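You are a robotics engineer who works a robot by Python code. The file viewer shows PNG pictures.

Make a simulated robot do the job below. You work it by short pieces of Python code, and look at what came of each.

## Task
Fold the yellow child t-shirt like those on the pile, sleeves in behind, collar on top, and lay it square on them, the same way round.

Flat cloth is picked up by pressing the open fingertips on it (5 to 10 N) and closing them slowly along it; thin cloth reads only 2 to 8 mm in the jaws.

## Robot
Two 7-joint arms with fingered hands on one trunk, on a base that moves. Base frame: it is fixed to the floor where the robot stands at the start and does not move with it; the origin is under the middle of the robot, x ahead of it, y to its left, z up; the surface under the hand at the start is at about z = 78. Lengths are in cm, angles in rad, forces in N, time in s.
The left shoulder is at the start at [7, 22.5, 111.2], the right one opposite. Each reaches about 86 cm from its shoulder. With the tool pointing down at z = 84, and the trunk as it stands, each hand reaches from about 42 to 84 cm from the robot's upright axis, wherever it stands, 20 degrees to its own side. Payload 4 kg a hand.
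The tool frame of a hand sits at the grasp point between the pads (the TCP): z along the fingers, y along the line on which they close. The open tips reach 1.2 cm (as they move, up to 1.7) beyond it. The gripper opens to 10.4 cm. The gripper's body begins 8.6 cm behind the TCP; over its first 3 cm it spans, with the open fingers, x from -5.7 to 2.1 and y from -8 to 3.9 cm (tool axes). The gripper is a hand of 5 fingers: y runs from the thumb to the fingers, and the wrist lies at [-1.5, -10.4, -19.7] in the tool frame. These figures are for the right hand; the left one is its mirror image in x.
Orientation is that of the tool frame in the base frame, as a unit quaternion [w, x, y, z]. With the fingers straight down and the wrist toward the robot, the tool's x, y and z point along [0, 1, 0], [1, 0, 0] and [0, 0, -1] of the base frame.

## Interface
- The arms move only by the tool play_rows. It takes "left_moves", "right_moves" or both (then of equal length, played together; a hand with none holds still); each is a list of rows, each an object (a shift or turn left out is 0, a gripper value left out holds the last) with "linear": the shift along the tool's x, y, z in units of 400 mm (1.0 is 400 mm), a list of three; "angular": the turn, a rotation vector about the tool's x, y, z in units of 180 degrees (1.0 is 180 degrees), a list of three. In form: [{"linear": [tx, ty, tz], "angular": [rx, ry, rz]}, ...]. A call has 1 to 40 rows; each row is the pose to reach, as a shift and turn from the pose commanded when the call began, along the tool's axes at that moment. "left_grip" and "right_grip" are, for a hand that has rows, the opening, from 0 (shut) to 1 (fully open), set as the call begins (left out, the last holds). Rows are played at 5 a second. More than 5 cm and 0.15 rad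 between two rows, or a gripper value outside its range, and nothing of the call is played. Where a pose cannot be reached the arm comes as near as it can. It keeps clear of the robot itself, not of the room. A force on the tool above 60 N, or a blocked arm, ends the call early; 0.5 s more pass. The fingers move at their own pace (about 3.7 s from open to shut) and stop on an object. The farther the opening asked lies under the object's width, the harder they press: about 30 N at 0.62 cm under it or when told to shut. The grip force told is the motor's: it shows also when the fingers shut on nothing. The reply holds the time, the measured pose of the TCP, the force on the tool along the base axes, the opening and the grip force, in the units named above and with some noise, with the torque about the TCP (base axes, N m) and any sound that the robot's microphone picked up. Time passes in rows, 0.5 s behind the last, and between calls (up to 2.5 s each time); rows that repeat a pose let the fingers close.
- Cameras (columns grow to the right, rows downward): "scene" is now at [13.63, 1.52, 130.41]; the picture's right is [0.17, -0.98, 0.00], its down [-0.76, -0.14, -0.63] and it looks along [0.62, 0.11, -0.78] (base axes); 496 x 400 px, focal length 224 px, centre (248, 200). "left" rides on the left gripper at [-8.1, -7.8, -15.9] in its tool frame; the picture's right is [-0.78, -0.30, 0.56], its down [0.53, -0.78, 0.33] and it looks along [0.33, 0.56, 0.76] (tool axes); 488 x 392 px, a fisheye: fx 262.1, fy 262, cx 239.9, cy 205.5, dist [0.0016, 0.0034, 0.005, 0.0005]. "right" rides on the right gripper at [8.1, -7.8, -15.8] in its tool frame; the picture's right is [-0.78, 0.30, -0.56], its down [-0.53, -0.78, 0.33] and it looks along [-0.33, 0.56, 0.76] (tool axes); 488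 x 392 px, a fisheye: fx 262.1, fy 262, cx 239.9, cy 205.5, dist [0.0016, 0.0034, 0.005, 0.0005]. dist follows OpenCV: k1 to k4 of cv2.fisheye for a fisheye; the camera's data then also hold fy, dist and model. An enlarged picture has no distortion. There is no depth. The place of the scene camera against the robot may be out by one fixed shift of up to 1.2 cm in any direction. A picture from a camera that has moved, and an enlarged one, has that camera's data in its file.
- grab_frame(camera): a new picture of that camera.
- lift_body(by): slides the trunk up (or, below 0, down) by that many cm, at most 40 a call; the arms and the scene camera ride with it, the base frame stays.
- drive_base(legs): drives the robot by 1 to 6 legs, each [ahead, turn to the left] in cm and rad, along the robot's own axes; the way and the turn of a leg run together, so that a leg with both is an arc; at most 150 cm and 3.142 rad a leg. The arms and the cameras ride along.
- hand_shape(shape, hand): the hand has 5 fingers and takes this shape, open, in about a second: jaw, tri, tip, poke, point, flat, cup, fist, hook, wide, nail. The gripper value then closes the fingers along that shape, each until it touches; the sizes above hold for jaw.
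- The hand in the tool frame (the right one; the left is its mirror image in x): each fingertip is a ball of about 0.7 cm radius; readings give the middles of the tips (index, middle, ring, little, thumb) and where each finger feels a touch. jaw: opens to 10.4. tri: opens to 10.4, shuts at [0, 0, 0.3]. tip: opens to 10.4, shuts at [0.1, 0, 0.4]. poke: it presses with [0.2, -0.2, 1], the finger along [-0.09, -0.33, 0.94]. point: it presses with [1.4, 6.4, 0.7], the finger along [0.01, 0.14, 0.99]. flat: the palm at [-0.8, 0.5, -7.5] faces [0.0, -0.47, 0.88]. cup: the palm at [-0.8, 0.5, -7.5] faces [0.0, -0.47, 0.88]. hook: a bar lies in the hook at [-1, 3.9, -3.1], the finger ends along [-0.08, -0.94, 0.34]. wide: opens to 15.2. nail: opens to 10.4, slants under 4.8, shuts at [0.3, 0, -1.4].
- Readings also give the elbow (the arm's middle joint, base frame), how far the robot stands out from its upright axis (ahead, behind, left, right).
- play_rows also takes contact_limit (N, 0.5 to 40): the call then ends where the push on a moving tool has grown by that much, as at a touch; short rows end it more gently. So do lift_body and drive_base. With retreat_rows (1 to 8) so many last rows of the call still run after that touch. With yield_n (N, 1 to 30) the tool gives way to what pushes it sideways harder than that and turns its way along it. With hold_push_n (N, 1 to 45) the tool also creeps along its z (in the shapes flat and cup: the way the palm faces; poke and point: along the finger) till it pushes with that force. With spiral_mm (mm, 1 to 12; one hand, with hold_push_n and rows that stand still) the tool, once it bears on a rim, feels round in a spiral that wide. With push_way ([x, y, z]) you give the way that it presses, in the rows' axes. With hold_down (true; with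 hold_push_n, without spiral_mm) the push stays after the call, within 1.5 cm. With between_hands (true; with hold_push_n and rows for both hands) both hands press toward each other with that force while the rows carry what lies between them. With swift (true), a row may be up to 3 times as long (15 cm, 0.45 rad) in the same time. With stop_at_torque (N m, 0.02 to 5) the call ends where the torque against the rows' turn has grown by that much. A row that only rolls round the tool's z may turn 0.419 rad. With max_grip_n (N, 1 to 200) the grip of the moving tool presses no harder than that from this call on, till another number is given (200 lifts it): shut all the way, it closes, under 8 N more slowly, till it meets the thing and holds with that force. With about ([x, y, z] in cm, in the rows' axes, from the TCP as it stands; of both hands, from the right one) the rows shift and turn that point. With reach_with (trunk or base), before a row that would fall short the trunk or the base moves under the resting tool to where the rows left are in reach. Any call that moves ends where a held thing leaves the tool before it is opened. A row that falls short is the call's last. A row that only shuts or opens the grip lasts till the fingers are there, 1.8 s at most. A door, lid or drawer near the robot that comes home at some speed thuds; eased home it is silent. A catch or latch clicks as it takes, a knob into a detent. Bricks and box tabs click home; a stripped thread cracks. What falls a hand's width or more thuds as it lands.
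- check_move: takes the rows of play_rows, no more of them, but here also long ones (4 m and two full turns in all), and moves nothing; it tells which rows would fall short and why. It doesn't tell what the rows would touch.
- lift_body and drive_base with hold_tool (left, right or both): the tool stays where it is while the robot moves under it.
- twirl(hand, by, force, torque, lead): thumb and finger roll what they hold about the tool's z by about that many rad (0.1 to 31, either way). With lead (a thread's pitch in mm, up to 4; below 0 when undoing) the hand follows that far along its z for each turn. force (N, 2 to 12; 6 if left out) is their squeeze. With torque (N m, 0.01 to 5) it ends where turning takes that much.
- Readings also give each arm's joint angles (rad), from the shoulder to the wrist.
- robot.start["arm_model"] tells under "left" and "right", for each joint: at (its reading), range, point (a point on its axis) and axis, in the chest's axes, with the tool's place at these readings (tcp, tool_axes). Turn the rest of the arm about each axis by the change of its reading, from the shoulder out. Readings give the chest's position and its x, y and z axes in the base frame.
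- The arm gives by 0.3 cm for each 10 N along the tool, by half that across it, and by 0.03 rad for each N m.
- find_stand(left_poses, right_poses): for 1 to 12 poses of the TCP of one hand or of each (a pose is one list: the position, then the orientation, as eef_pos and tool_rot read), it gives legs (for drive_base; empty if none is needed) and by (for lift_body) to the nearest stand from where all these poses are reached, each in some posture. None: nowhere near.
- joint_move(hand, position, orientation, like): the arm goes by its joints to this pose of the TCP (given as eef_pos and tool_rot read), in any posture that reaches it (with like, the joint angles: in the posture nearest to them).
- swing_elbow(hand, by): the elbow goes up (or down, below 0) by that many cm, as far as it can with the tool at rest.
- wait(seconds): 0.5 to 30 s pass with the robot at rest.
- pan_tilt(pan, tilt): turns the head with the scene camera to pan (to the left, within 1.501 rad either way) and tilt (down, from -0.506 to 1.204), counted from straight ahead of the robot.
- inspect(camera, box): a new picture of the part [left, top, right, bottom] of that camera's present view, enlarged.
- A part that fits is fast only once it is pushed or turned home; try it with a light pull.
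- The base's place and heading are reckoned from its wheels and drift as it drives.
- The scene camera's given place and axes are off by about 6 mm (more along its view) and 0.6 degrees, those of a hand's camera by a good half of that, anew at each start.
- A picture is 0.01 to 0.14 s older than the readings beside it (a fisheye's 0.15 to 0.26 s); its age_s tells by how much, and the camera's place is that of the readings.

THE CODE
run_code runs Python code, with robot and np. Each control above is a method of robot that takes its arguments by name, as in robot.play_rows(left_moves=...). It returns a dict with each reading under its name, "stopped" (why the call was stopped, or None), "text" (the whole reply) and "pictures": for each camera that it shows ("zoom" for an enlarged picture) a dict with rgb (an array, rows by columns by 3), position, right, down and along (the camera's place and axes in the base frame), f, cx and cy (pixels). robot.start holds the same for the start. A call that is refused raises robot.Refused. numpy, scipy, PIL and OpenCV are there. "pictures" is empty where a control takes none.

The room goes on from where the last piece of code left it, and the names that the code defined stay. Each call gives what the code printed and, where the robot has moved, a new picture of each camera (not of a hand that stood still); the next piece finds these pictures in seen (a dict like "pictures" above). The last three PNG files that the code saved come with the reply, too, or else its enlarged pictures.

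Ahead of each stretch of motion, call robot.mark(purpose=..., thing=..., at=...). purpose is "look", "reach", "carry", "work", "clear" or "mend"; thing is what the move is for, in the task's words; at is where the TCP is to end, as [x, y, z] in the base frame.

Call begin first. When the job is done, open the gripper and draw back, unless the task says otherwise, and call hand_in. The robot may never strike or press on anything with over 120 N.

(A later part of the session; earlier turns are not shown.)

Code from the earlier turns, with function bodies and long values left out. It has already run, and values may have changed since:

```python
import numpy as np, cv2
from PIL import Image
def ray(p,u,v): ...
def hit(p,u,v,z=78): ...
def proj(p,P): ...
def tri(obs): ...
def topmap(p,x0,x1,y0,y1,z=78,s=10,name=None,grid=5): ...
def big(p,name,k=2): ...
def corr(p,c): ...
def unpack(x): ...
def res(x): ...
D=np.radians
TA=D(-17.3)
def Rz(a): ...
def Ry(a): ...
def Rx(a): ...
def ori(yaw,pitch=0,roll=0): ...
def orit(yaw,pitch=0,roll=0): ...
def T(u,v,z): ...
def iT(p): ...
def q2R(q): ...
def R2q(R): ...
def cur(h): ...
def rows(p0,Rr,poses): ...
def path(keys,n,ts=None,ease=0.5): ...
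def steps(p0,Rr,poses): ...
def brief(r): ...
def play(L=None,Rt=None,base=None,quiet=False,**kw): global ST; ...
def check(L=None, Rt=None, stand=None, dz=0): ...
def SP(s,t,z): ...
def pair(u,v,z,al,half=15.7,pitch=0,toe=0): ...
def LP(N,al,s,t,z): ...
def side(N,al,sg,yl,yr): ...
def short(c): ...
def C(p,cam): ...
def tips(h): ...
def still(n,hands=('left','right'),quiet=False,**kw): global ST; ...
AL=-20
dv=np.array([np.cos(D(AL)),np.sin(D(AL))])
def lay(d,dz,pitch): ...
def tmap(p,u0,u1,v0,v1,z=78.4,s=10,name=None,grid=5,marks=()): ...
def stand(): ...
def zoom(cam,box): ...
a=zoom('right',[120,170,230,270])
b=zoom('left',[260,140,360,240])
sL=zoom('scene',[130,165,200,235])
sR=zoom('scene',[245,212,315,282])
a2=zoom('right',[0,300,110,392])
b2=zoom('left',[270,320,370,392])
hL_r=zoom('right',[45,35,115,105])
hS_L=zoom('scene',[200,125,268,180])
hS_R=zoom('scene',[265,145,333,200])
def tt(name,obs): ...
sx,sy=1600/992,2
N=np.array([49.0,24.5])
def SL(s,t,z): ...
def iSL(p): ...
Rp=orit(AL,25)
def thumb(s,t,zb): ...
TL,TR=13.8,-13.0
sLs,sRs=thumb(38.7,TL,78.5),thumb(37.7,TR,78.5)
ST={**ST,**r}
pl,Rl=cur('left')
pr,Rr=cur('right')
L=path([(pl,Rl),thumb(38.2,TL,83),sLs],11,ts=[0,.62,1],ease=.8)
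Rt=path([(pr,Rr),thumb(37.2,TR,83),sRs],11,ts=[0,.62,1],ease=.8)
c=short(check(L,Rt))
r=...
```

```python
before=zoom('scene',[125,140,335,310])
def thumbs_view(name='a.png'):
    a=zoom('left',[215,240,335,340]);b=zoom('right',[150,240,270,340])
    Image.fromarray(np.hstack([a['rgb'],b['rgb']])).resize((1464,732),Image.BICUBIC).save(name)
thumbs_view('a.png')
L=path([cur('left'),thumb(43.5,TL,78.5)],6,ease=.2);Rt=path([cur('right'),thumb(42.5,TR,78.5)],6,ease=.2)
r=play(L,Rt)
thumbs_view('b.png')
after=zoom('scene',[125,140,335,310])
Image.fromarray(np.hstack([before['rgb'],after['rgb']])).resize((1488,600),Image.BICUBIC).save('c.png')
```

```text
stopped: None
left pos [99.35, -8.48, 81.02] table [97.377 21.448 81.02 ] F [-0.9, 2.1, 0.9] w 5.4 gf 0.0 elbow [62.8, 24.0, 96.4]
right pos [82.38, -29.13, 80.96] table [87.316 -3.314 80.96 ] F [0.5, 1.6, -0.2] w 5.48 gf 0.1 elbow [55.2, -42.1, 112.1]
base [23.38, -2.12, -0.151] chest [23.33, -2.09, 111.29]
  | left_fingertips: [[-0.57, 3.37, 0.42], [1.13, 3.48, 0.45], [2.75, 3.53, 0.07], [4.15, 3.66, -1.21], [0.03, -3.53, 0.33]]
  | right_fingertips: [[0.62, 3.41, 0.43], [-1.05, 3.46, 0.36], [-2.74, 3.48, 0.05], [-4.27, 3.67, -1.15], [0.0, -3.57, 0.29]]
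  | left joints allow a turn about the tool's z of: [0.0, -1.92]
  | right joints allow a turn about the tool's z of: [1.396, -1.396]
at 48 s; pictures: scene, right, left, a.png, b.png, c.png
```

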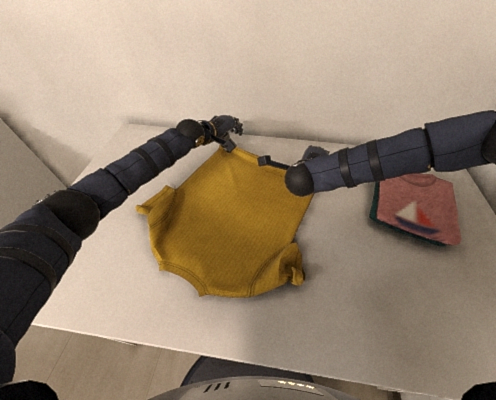

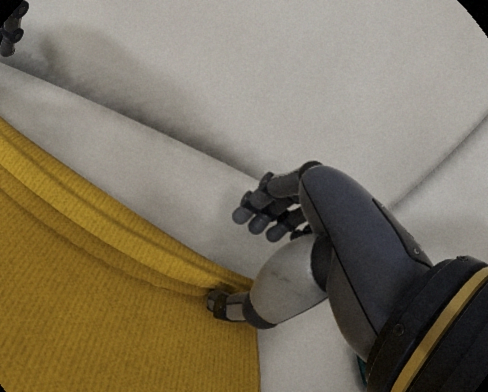

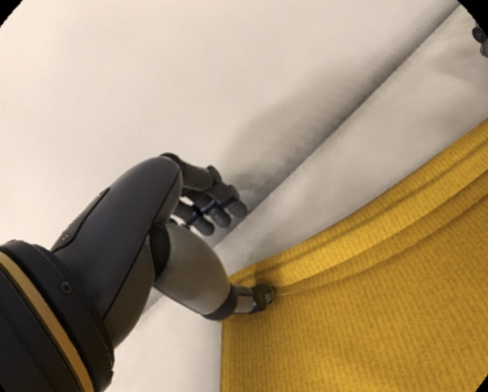

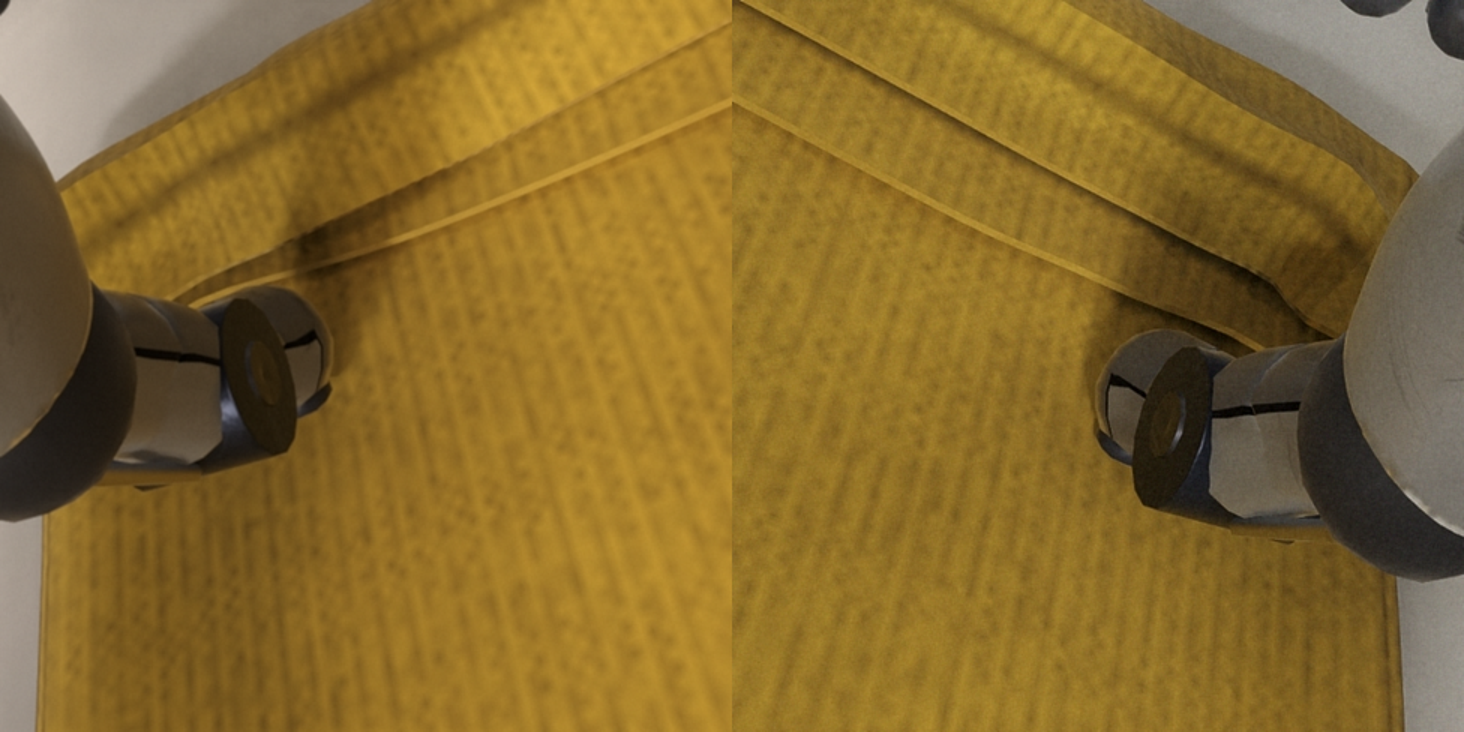

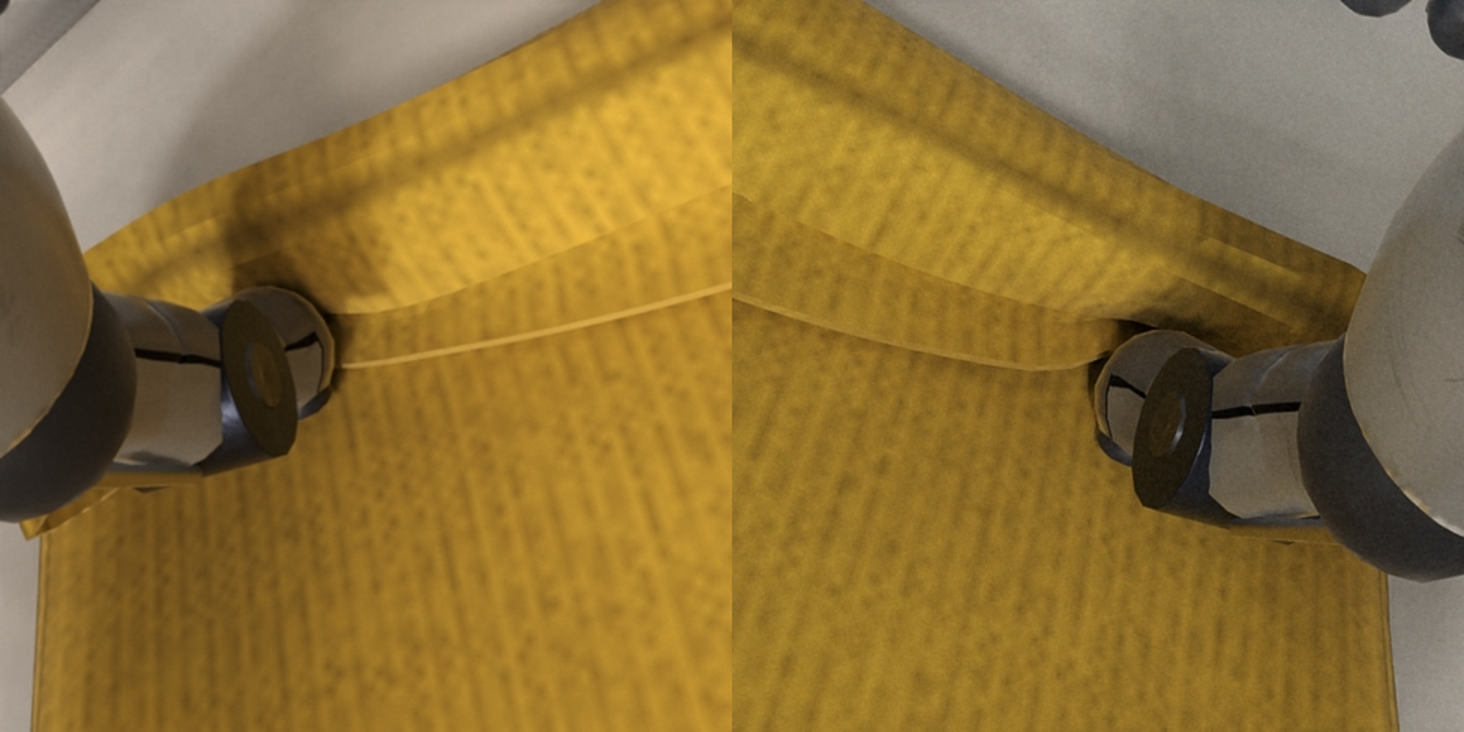

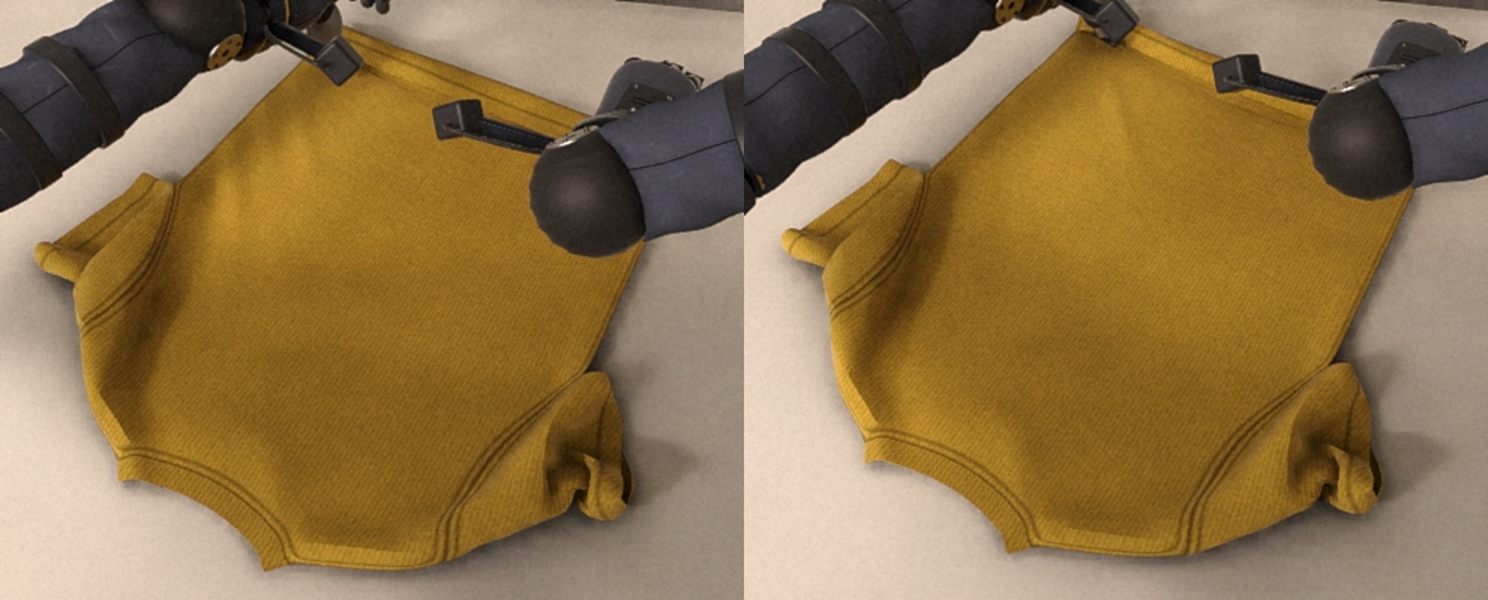

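```python
for nm,p,uvs in (('before',before,[(119,478),(266,570)]),('after',after,[(865-744,461),(1007-744,553)])):
    print(nm,[iSL(hit(p,u/1.5,v/1.5,78.5)) for u,v in uvs])
za=zoom('right',[0,100,230,320]);zb=zoom('left',[250,100,488,320]);zc=zoom('scene',[210,130,320,215])
big(za,'a.png');big(zb,'b.png');big(zc,'c.png')
```

```text
before [array([-0.053,  5.878, 78.5  ]), array([-0.07 , -5.647, 78.5  ])]
after [array([ 0.83 ,  6.414, 78.5  ]), array([ 0.609, -4.98 , 78.5  ])]
at 48 s; pictures: a.png, b.png, c.png
```

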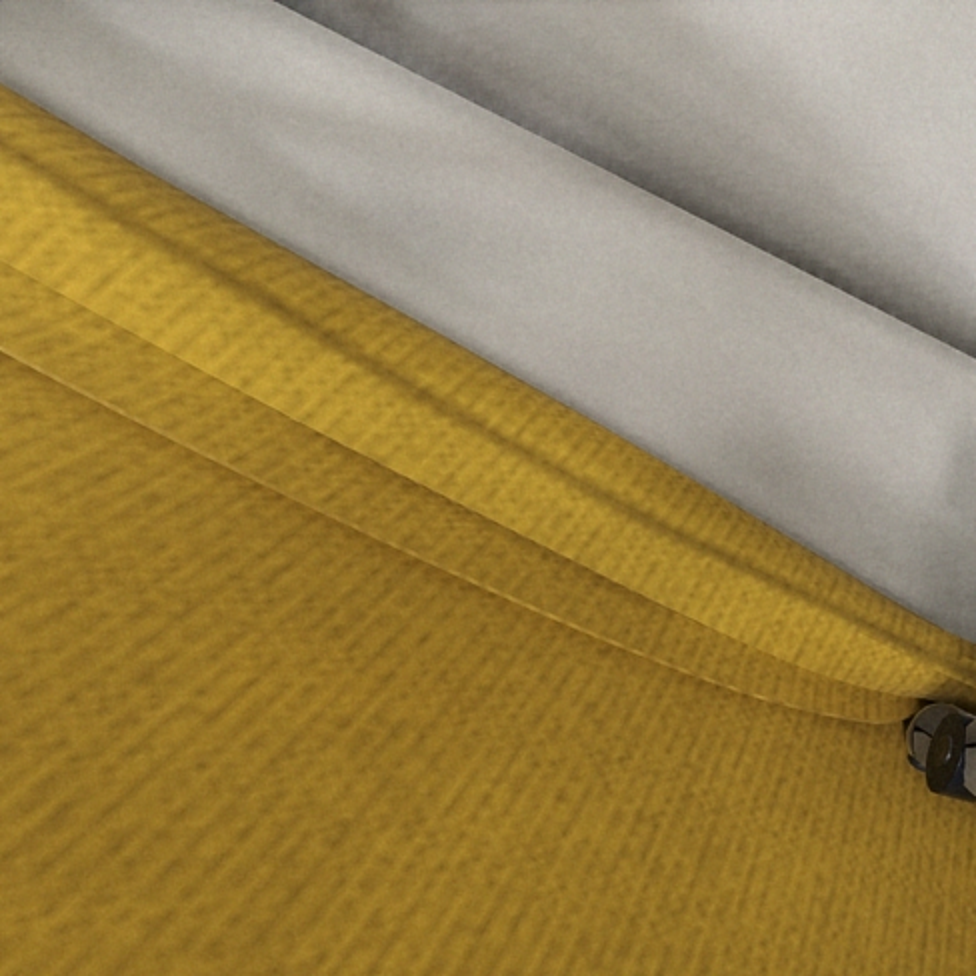

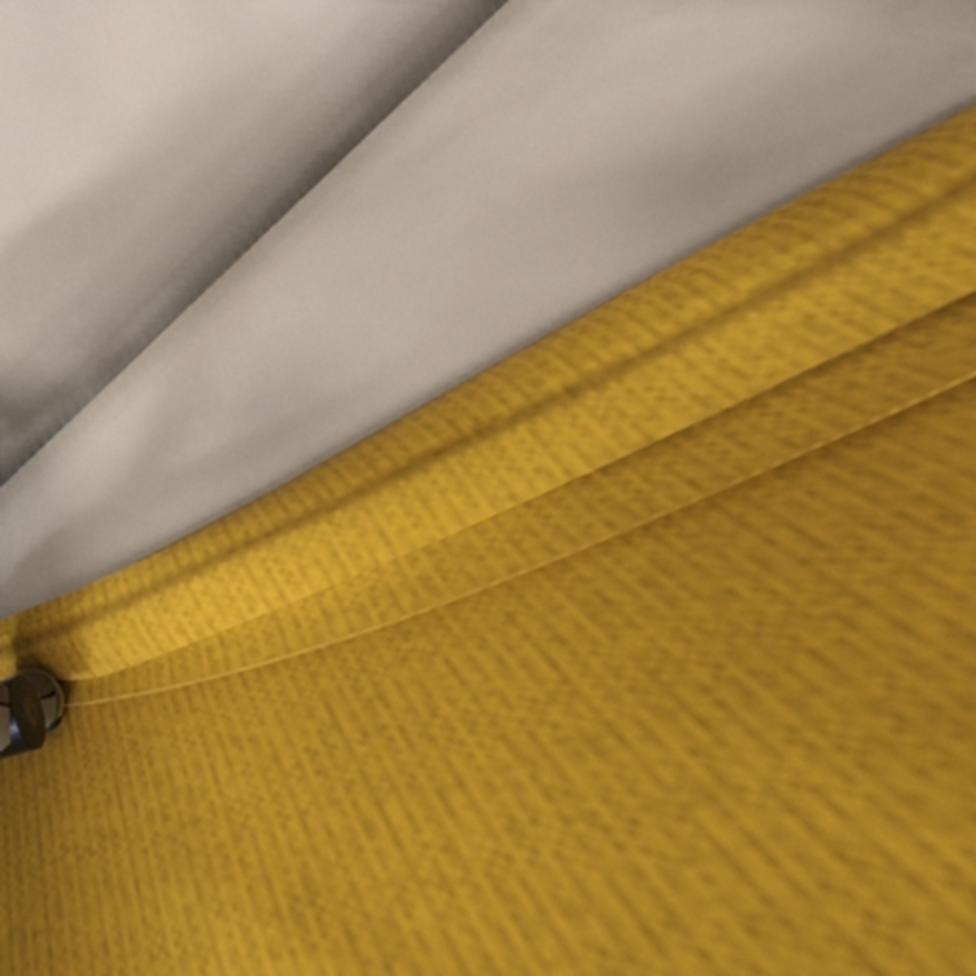

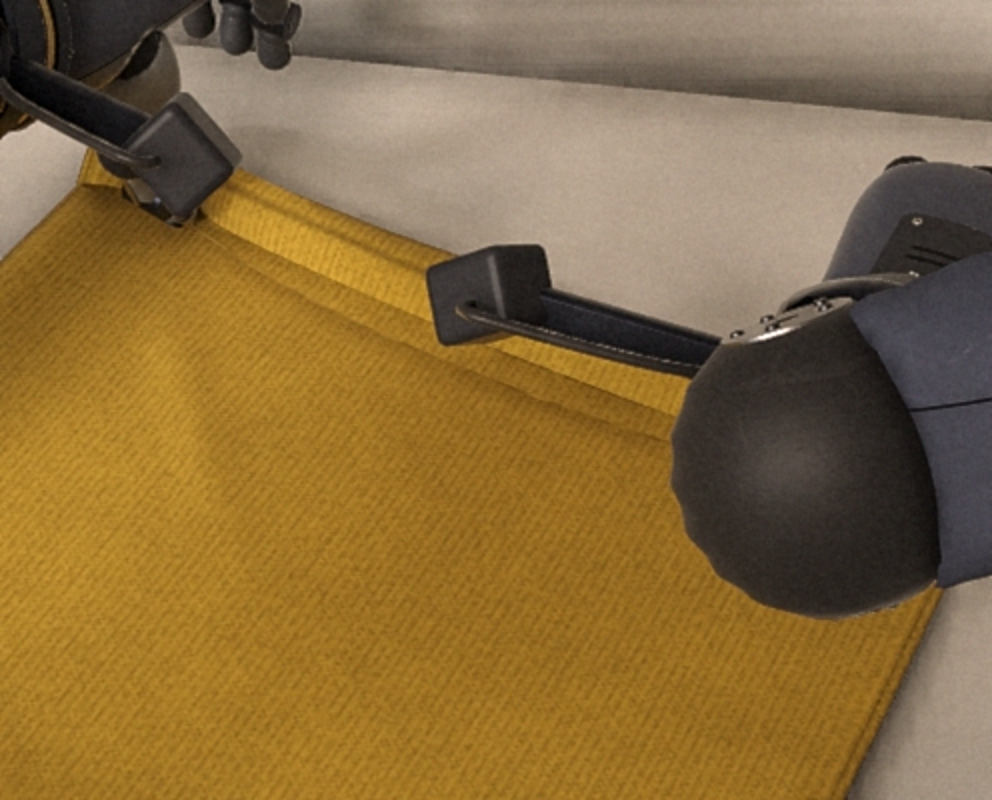

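```python
L=path([cur('left'),thumb(46.3,TL,78.55)],4,ease=.2);Rt=path([cur('right'),thumb(45.5,TR,78.55)],4,ease=.2)
r=play(L,Rt)
thumbs_view('b.png')
after2=zoom('scene',[125,140,335,310])
Image.fromarray(np.hstack([after['rgb'],after2['rgb']])).resize((1488,600),Image.BICUBIC).save('c.png')
```

```text
stopped: None
left pos [101.69, -10.03, 81.03] table [100.072  20.664  81.03 ] F [-0.7, 2.8, 0.0] w 5.4 gf 0.0 elbow [63.9, 20.8, 97.9]
right pos [84.8, -30.96, 81.1] table [90.17  -4.342 81.1  ] F [0.4, 1.6, -1.9] w 5.48 gf 0.1 elbow [54.8, -42.8, 111.3]
base [23.38, -2.12, -0.151] chest [23.33, -2.08, 111.27]
  | left_fingertips: [[-0.57, 3.37, 0.42], [1.13, 3.48, 0.45], [2.75, 3.53, 0.07], [4.15, 3.66, -1.21], [0.03, -3.53, 0.33]]
  | right_fingertips: [[0.62, 3.41, 0.43], [-1.05, 3.46, 0.36], [-2.74, 3.48, 0.05], [-4.27, 3.67, -1.15], [0.0, -3.57, 0.29]]
  | left joints allow a turn about the tool's z of: [0.0, -1.571]
  | right joints allow a turn about the tool's z of: [1.745, -1.396]
at 49 s; pictures: scene, right, left, b.png, c.png
```

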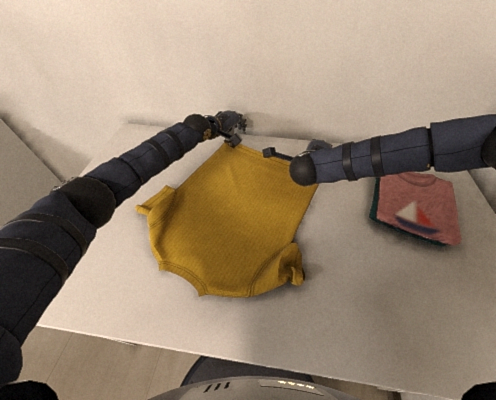

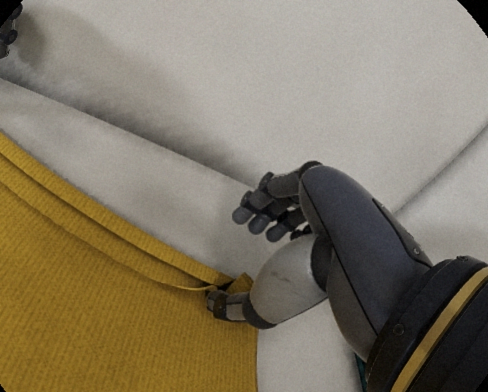

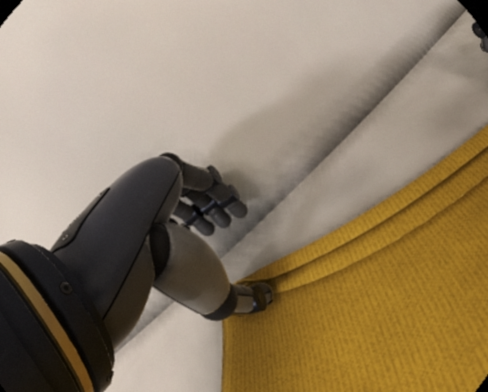

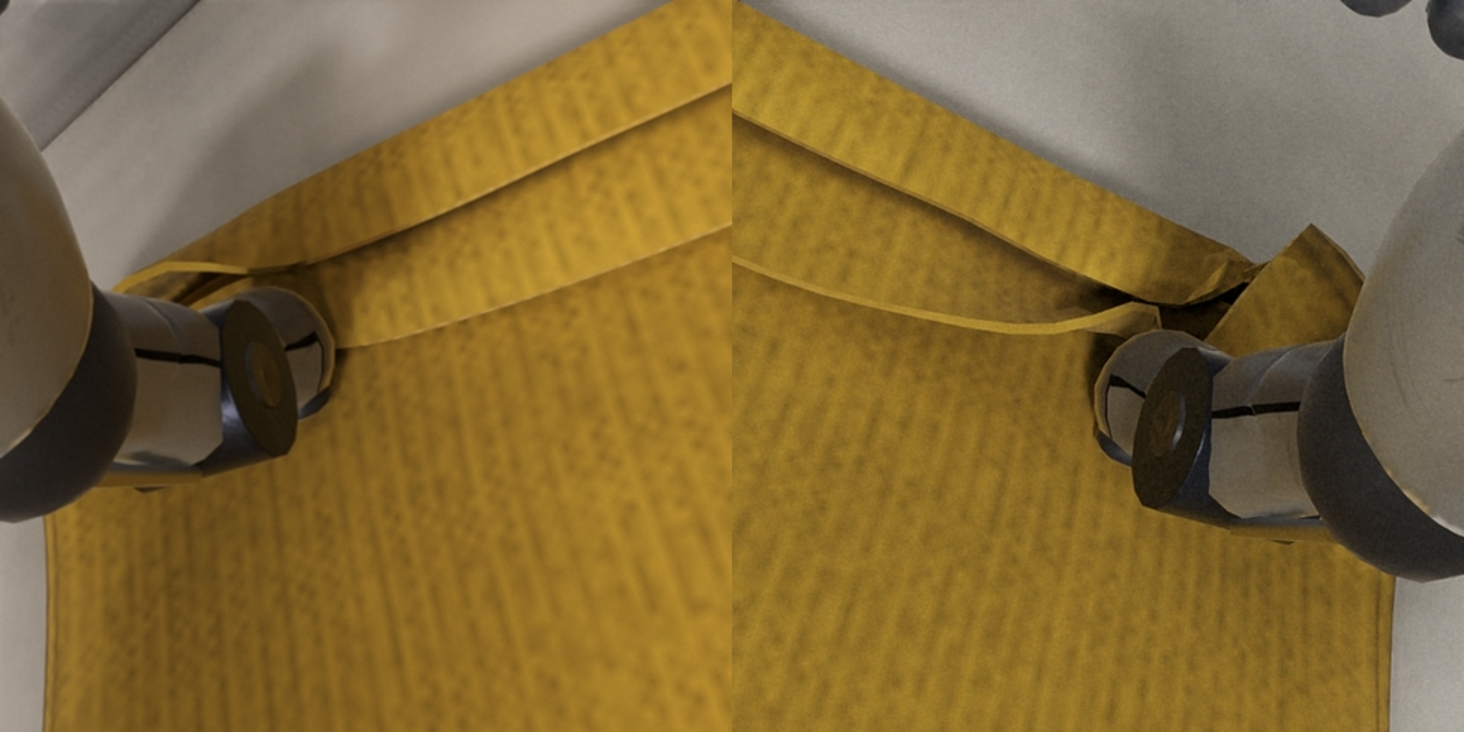

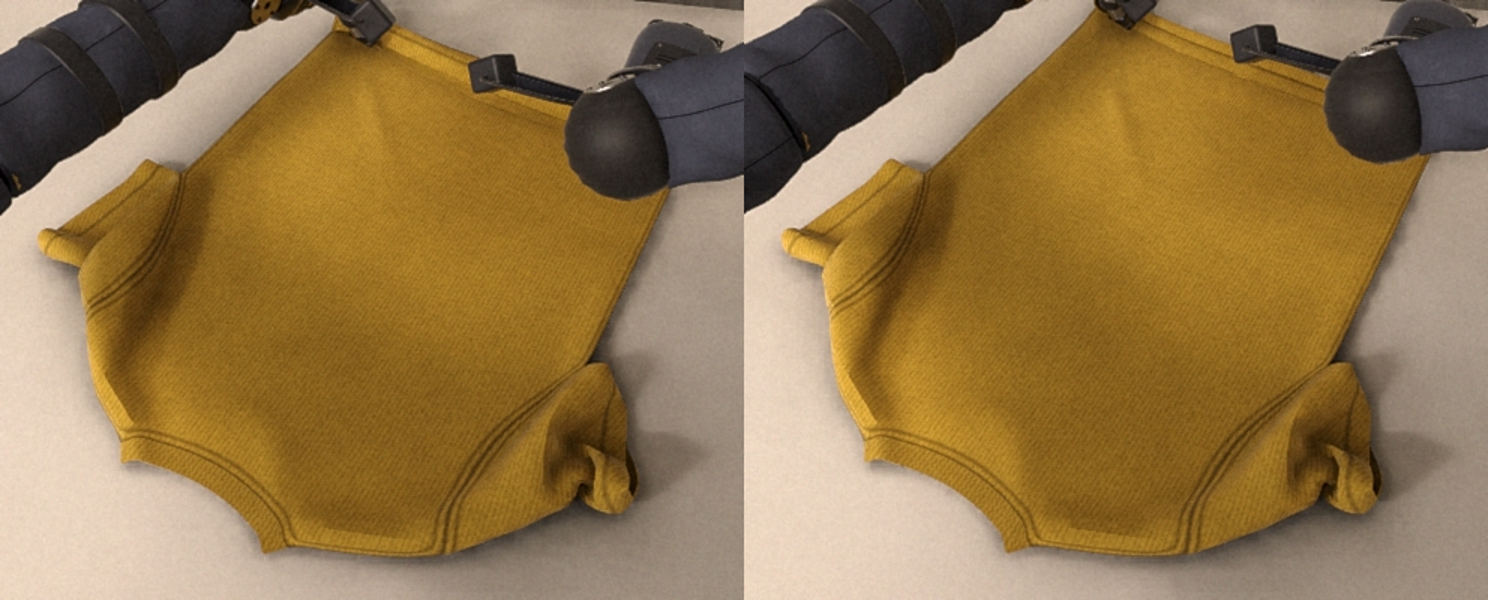

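```python
def thumb2(s,t,zb,y): return (SL(s,t,zb+0.7)-Rp@np.array([0,-y,0.33]),Rp)
L=path([cur('left'),thumb2(50.2,TL,78.5,2.1)],6,ease=.2);Rt=path([cur('right'),thumb2(50,TR,78.5,2.1)],6,ease=.2)
print(iT(L[-1][0]+Rp@np.array([0,2.1,.4])))
c=short(check(L,Rt));print(c)
if 'every row' in c:
    r=play(L,Rt,left_grip=0.26,right_grip=0.26,contact_limit=10)
    thumbs_view('b.png')
    after3=zoom('scene',[125,130,335,310]);big(after3,'c.png')
```

```text
[104.497  18.986  80.912]
every row is in reach
stopped: None
left pos [103.79, -11.73, 80.39] table [102.583  19.665  80.39 ] F [-1.9, 0.4, 0.7] w 2.62 gf 0.1 elbow [64.3, 16.2, 99.1]
right pos [87.36, -32.88, 80.42] table [93.186 -5.414 80.42 ] F [0.2, 1.3, -1.1] w 2.35 gf 0.0 elbow [54.9, -42.8, 110.6]
base [23.38, -2.12, -0.151] chest [23.32, -2.06, 111.27]
  | left_fingertips: [[-0.63, 2.03, 0.4], [1.08, 2.12, 0.38], [2.69, 2.09, -0.01], [4.26, 2.36, -1.25], [-0.07, -2.19, 0.34]]
  | right_fingertips: [[0.61, 2.07, 0.37], [-1.17, 2.0, 0.32], [-2.69, 2.13, -0.02], [-4.22, 2.3, -1.26], [-0.03, -2.1, 0.24]]
  | left joints allow a turn about the tool's z of: [0.0, 0.0]
  | right joints allow a turn about the tool's z of: [1.92, -1.396]
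at 51 s; pictures: scene, right, left, b.png, c.png
```

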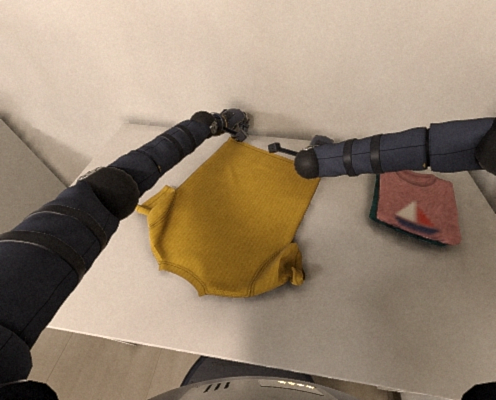

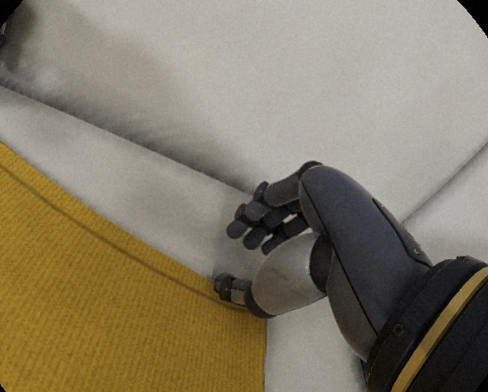

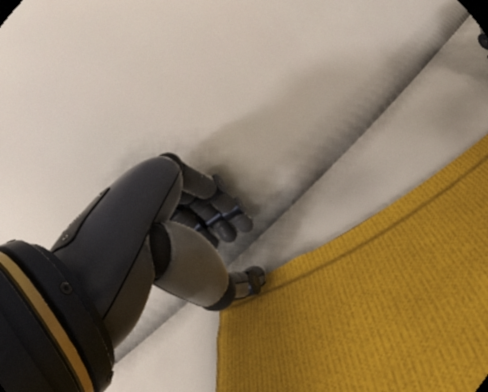

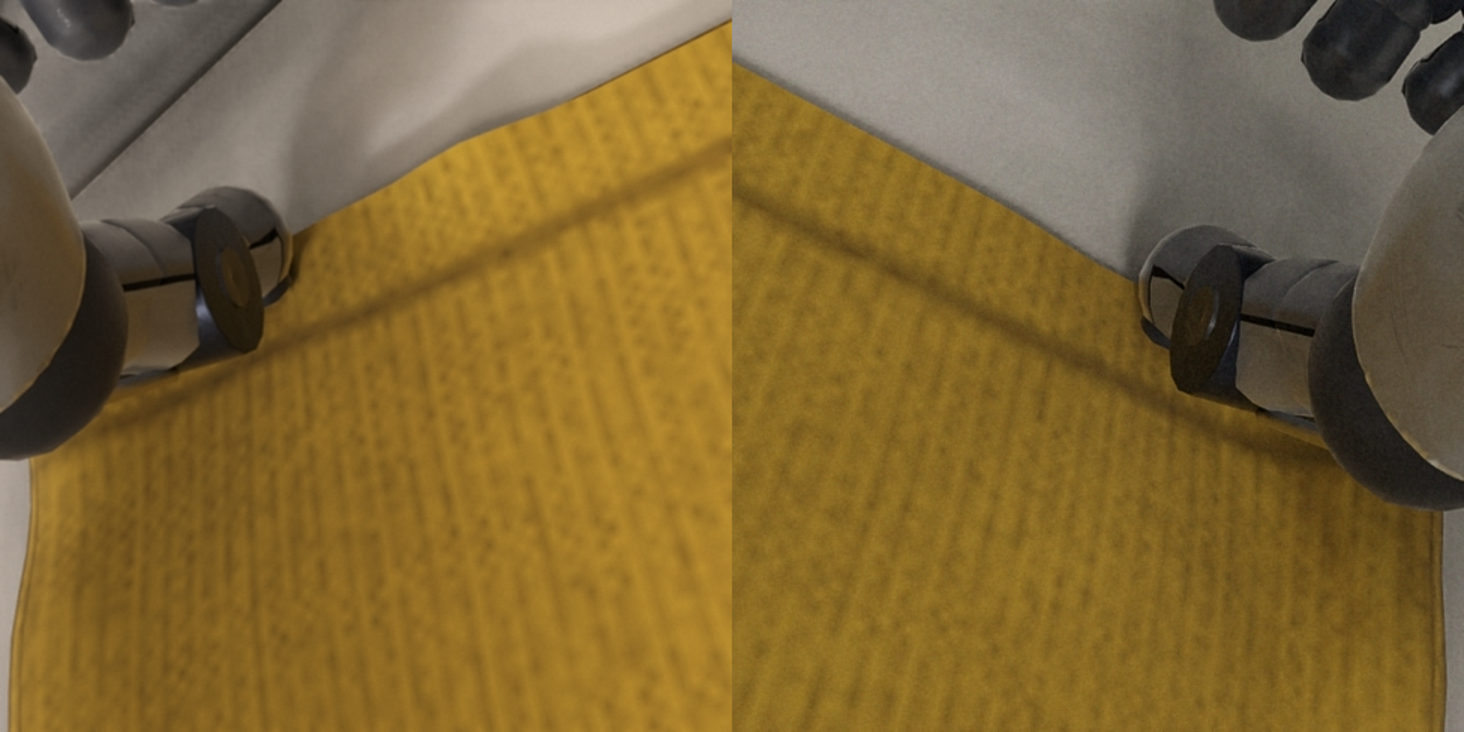

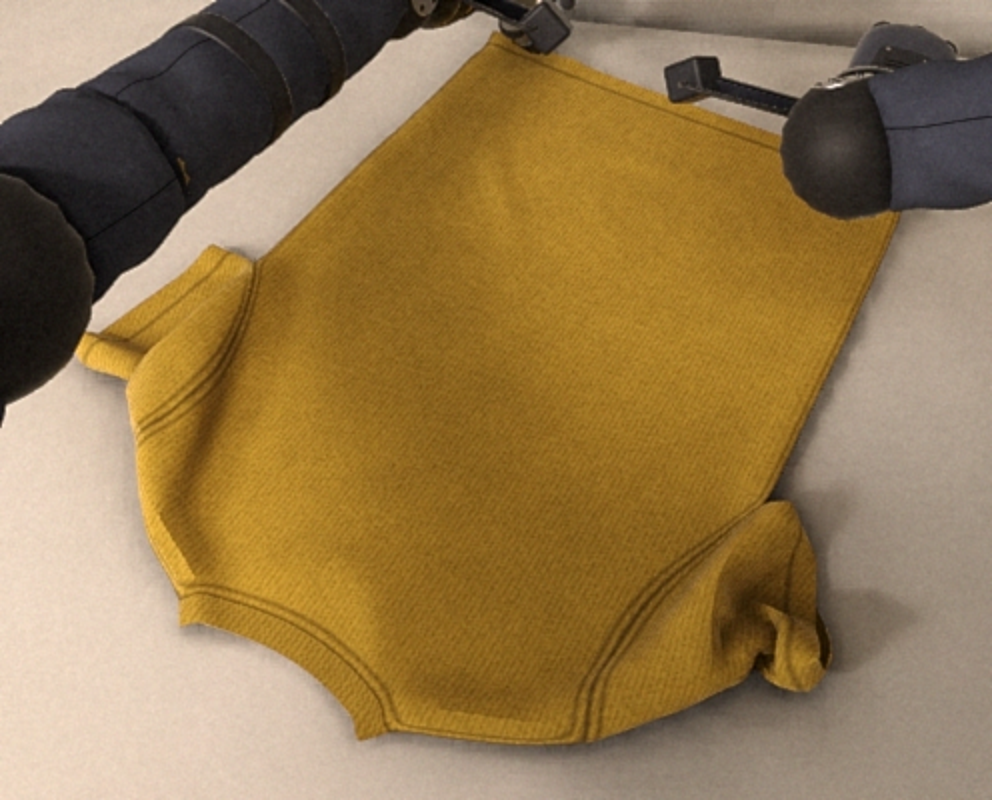

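```python
def smap(p,s0=-6,s1=56,t0=-32,t1=32,z=78.4,s=14,name=None,marks=(),grid=5):
    q=dict(p);M=Rz(-TA-D(AL));o=SL(0,0,0)
    q['position']=M@(np.array(p['position'])-o)
    for k in ('right','down','along'): q[k]=M@np.array(p[k])
    im=topmap(q,s0,s1,t0,t1,z,s,None,grid)
    for m in marks: cv2.circle(im,(int((t1-m[1])*s),int((s1-m[0])*s)),3,(255,0,0),-1)
    if name: Image.fromarray(im).save(name)
    return im
smap(after3,name='a.png')
Hl,Hr=C(seen['left'],'left'),C(seen['right'],'right')
Image.fromarray(np.hstack([smap(Hl,25,56,-5,25,s=18),smap(Hr,25,56,-25,5,s=18)])).save('b.png')
def LO(yaw,pitch=0,roll=0): return orit(AL+yaw,pitch,roll)
for st in ((23,4.9,30),(23,4.9,36),(23,4.9,42)):
  for yr in (45,70,90):
    L=[(SL(18,21,86),LO(-12)),(SL(18,21,79.3),LO(-12)),(SL(17.5,22,85),LO(-12)),(SL(17.5,11,90),LO(-20,0,10)),(SL(17.5,-0.5,80.5),LO(-25,0,30))]
    Rt=[(SL(48,16,86),LO(yr)),(SL(48,16,79.3),LO(yr)),(SL(48,15,81),LO(yr)),(SL(48,11,83),LO(yr,15)),(SL(48,6.5,80.3),LO(yr,35))]
    print(st,yr,short(check(L,Rt,stand=st)))
print(Rz(-TA-D(AL))@LO(0,0,30))
```

```text
(23, 4.9, 30) 45 every row is in reach
(23, 4.9, 30) 70 every row is in reach
(23, 4.9, 30) 90 every row is in reach
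(23, 4.9, 36) 45 every row is in reach
(23, 4.9, 36) 70 every row is in reach
(23, 4.9, 36) 90 every row is in reach
(23, 4.9, 42) 45 every row is in reach
(23, 4.9, 42) 70 every row is in reach
(23, 4.9, 42) 90 every row is in reach
[[-0.     1.    -0.   ]
 [ 0.866  0.     0.5  ]
 [ 0.5    0.    -0.866]]
at 51 s; pictures: scene, a.png, b.png
```

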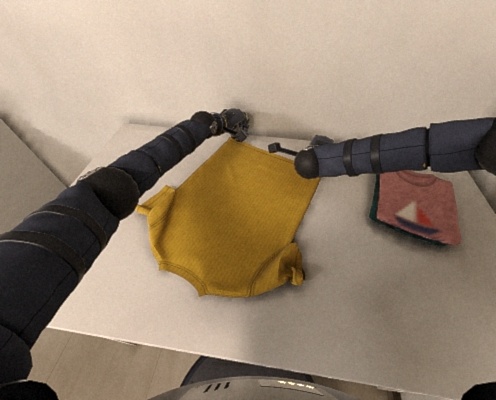

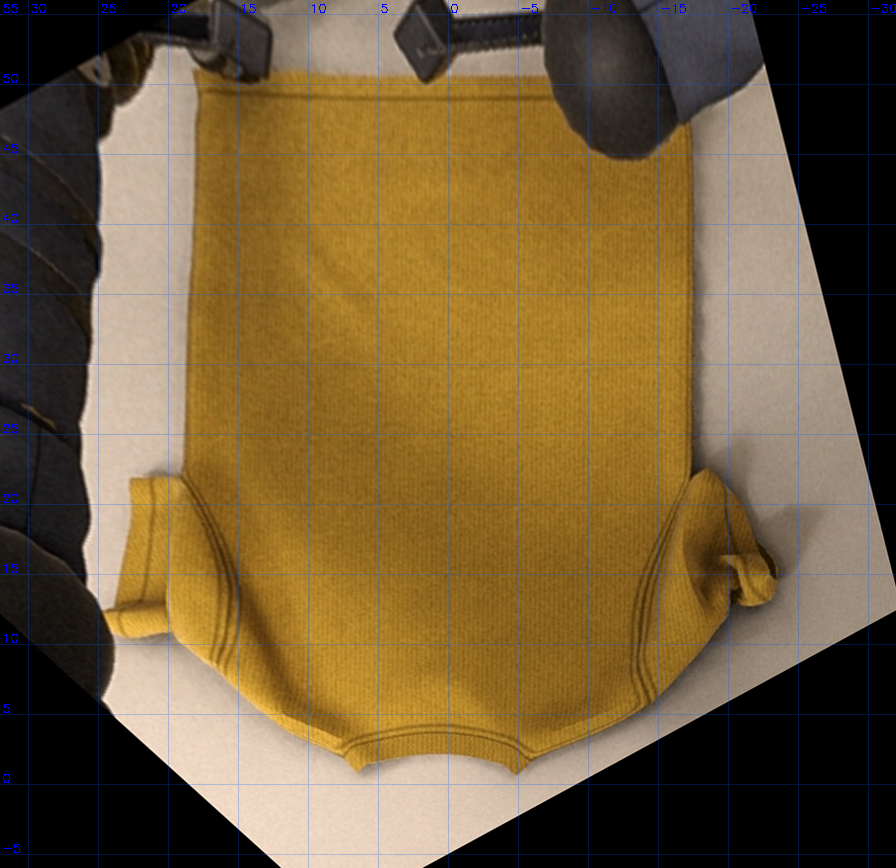

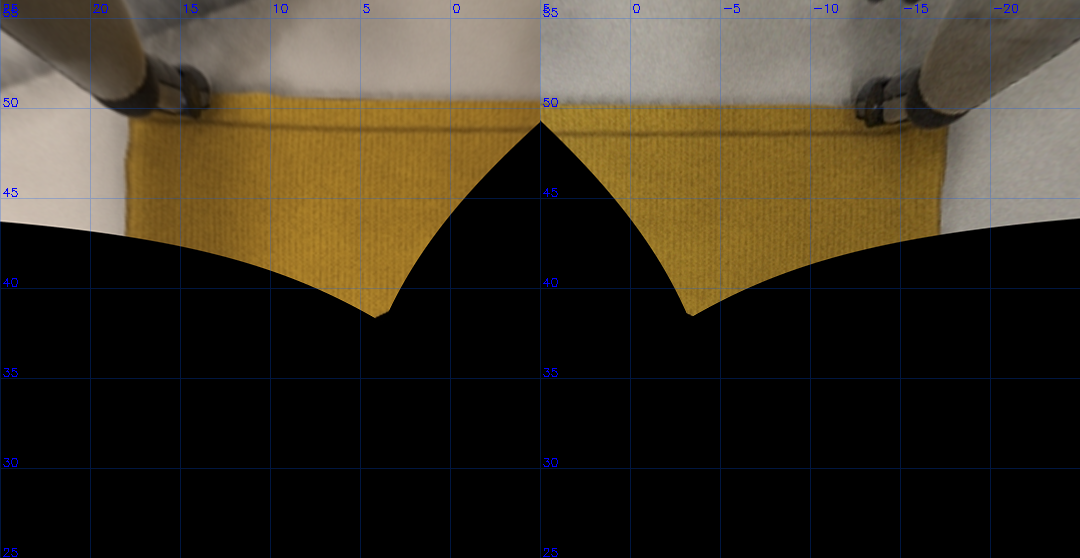

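```python
def chain(*segs):
    out=[]
    for s in segs: out+=s
    return out
L=[(SL(17.3,21.5,86),LO(-6)),(SL(17.3,21.5,79.3),LO(-6)),(SL(17.5,23,85),LO(-8)),(SL(17.5,11,90),LO(-15,0,10)),(SL(17.5,-0.5,80.5),LO(-20,0,30))]
for yr in (0,12):
  Rt=[(SL(47.3,16.8,86),LO(yr)),(SL(47.3,16.8,79.3),LO(yr)),(SL(45.8,16.5,81),LO(yr)),(SL(45.8,11,84),LO(yr,0,10)),(SL(45.8,5.5,81),LO(yr,0,30))]
  for hd in (30,36,42): print(yr,hd,short(check(L,Rt,stand=(23,4.9,hd))))
def unturn(pose,ang):
    c=np.array(ST['robot x, y, heading'][:2]+[0]);M=Rz(-ang)
    return (M@(pose[0]-c)+c,M@pose[1])
ang=D(36-stand()[1])
preL=(SL(17.3,21.5,86.5),LO(-6));preR=(SL(47.3,16.8,86.5),LO(5))
eL,eR=unturn(preL,ang),unturn(preR,ang);print(iT(eL[0]),iT(eR[0]))
pl,Rl=cur('left');pr,Rr=cur('right')
Lp=path([(pl,Rl),(pl+T(-2,0,4),Rl),eL],12,ts=[0,.25,1]);Rp_=path([(pr,Rr),(pr+T(0,0,4),Rr),eR],12,ts=[0,.25,1])
print(short(check(Lp,Rp_)),steps(pl,Rl,Lp),steps(pr,Rr,Rp_))
```

```text
0 30 every row is in reach
0 36 every row is in reach
0 42 every row is in reach
12 30 every row is in reach
12 36 every row is in reach
12 42 every row is in reach
[82.615 12.186 86.5  ] [ 99.483 -13.064  86.5  ]
every row is in reach (np.float64(2.895794573780055), 0.1004107856846426) (np.float64(1.6503326101684428), 0.08126884525522808)
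at 51 s; pictures: scene
```

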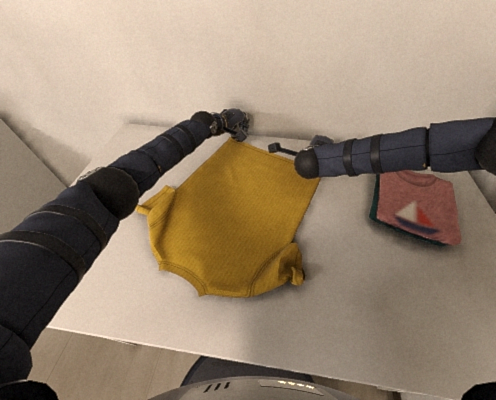

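```python
preR=(SL(44.8,15.0,86.5),LO(5));eR=unturn(preR,ang)
Rp_=path([(pr,Rr),(pr+T(0,0,4),Rr),eR],12,ts=[0,.3,1])
robot.mark(purpose='reach',thing='left sleeve and left hem corner of the yellow t-shirt',at=SL(47.3,16.8,82).tolist())
r=play(Lp,Rp_,left_grip=0.34,right_grip=0.32,quiet=True)
r=robot.drive_base(legs=[[0,float(ang)]]);ST={**ST,**r};brief(r);print(stand())
r=robot.pan_tilt(pan=-0.38,tilt=0.95);ST={**ST,**r}
for h in ('left','right'): print(iSL(cur(h)[0]))
```

```text
stopped: None
left pos [80.69, 16.13, 86.48] table [72.243 39.395 86.48 ] F [0.7, 1.5, 1.3] w 3.32 gf 0.1 elbow [48.0, 41.0, 103.4]
right pos [98.91, -5.51, 86.43] table [96.074 24.153 86.43 ] F [-0.9, -0.2, -0.6] w 3.24 gf 0.1 elbow [70.1, -24.8, 113.5]
base [23.06, -2.28, 0.334] chest [23.36, -2.11, 111.23]
  | left_fingertips: [[-0.6, 2.46, 0.43], [1.07, 2.54, 0.37], [2.67, 2.49, 0.0], [4.18, 2.55, -1.13], [0.1, -2.52, 0.31]]
  | right_fingertips: [[0.59, 2.4, 0.41], [-1.13, 2.32, 0.34], [-2.7, 2.43, 0.0], [-4.38, 2.54, -1.26], [0.1, -2.57, 0.28]]
(array([22.695,  4.681]), np.float64(36.436790357369496))
[16.716 21.987 86.49 ]
[44.324 15.764 86.43 ]
at 57 s; pictures: scene, right, left
```

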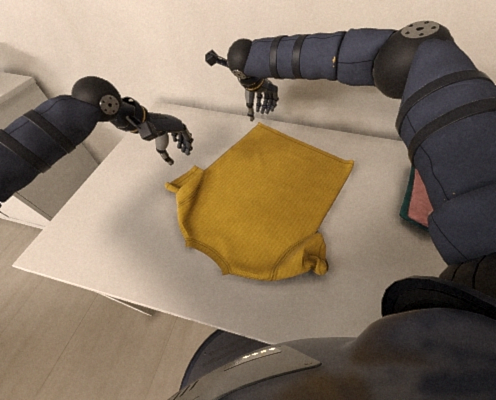

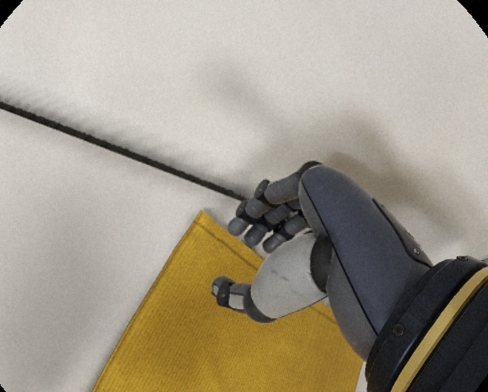

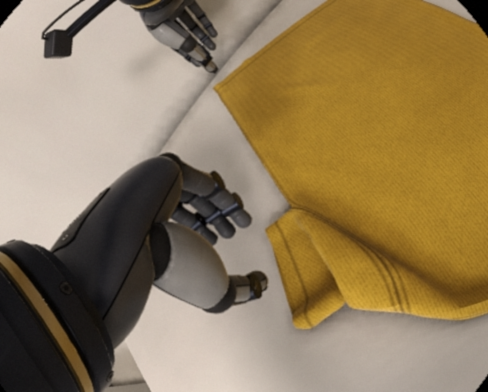

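```python
def grab(cam): return C(robot.grab_frame(camera=cam)['pictures'][cam],cam)
Hl,Hr=grab('left'),grab('right')
sc=zoom('scene',[150,110,365,290])
cl=zoom('left',[240,190,400,345]);sl=zoom('scene',[155,155,222,222])
print('hem corner',iSL(hit(Hr,203,210,78.4)),iSL(hit(Hl,214,88,78.4)))
smap(sc,name='a.png');big(cl,'b.png');big(sl,'c.png')
for h in ('left','right'): print(iSL(cur(h)[0]))
```

```text
hem corner [50.633 17.908 78.4  ] [50.671 17.818 78.4  ]
[16.716 21.987 86.49 ]
[44.324 15.764 86.43 ]
at 57 s; pictures: a.png, b.png, c.png
```

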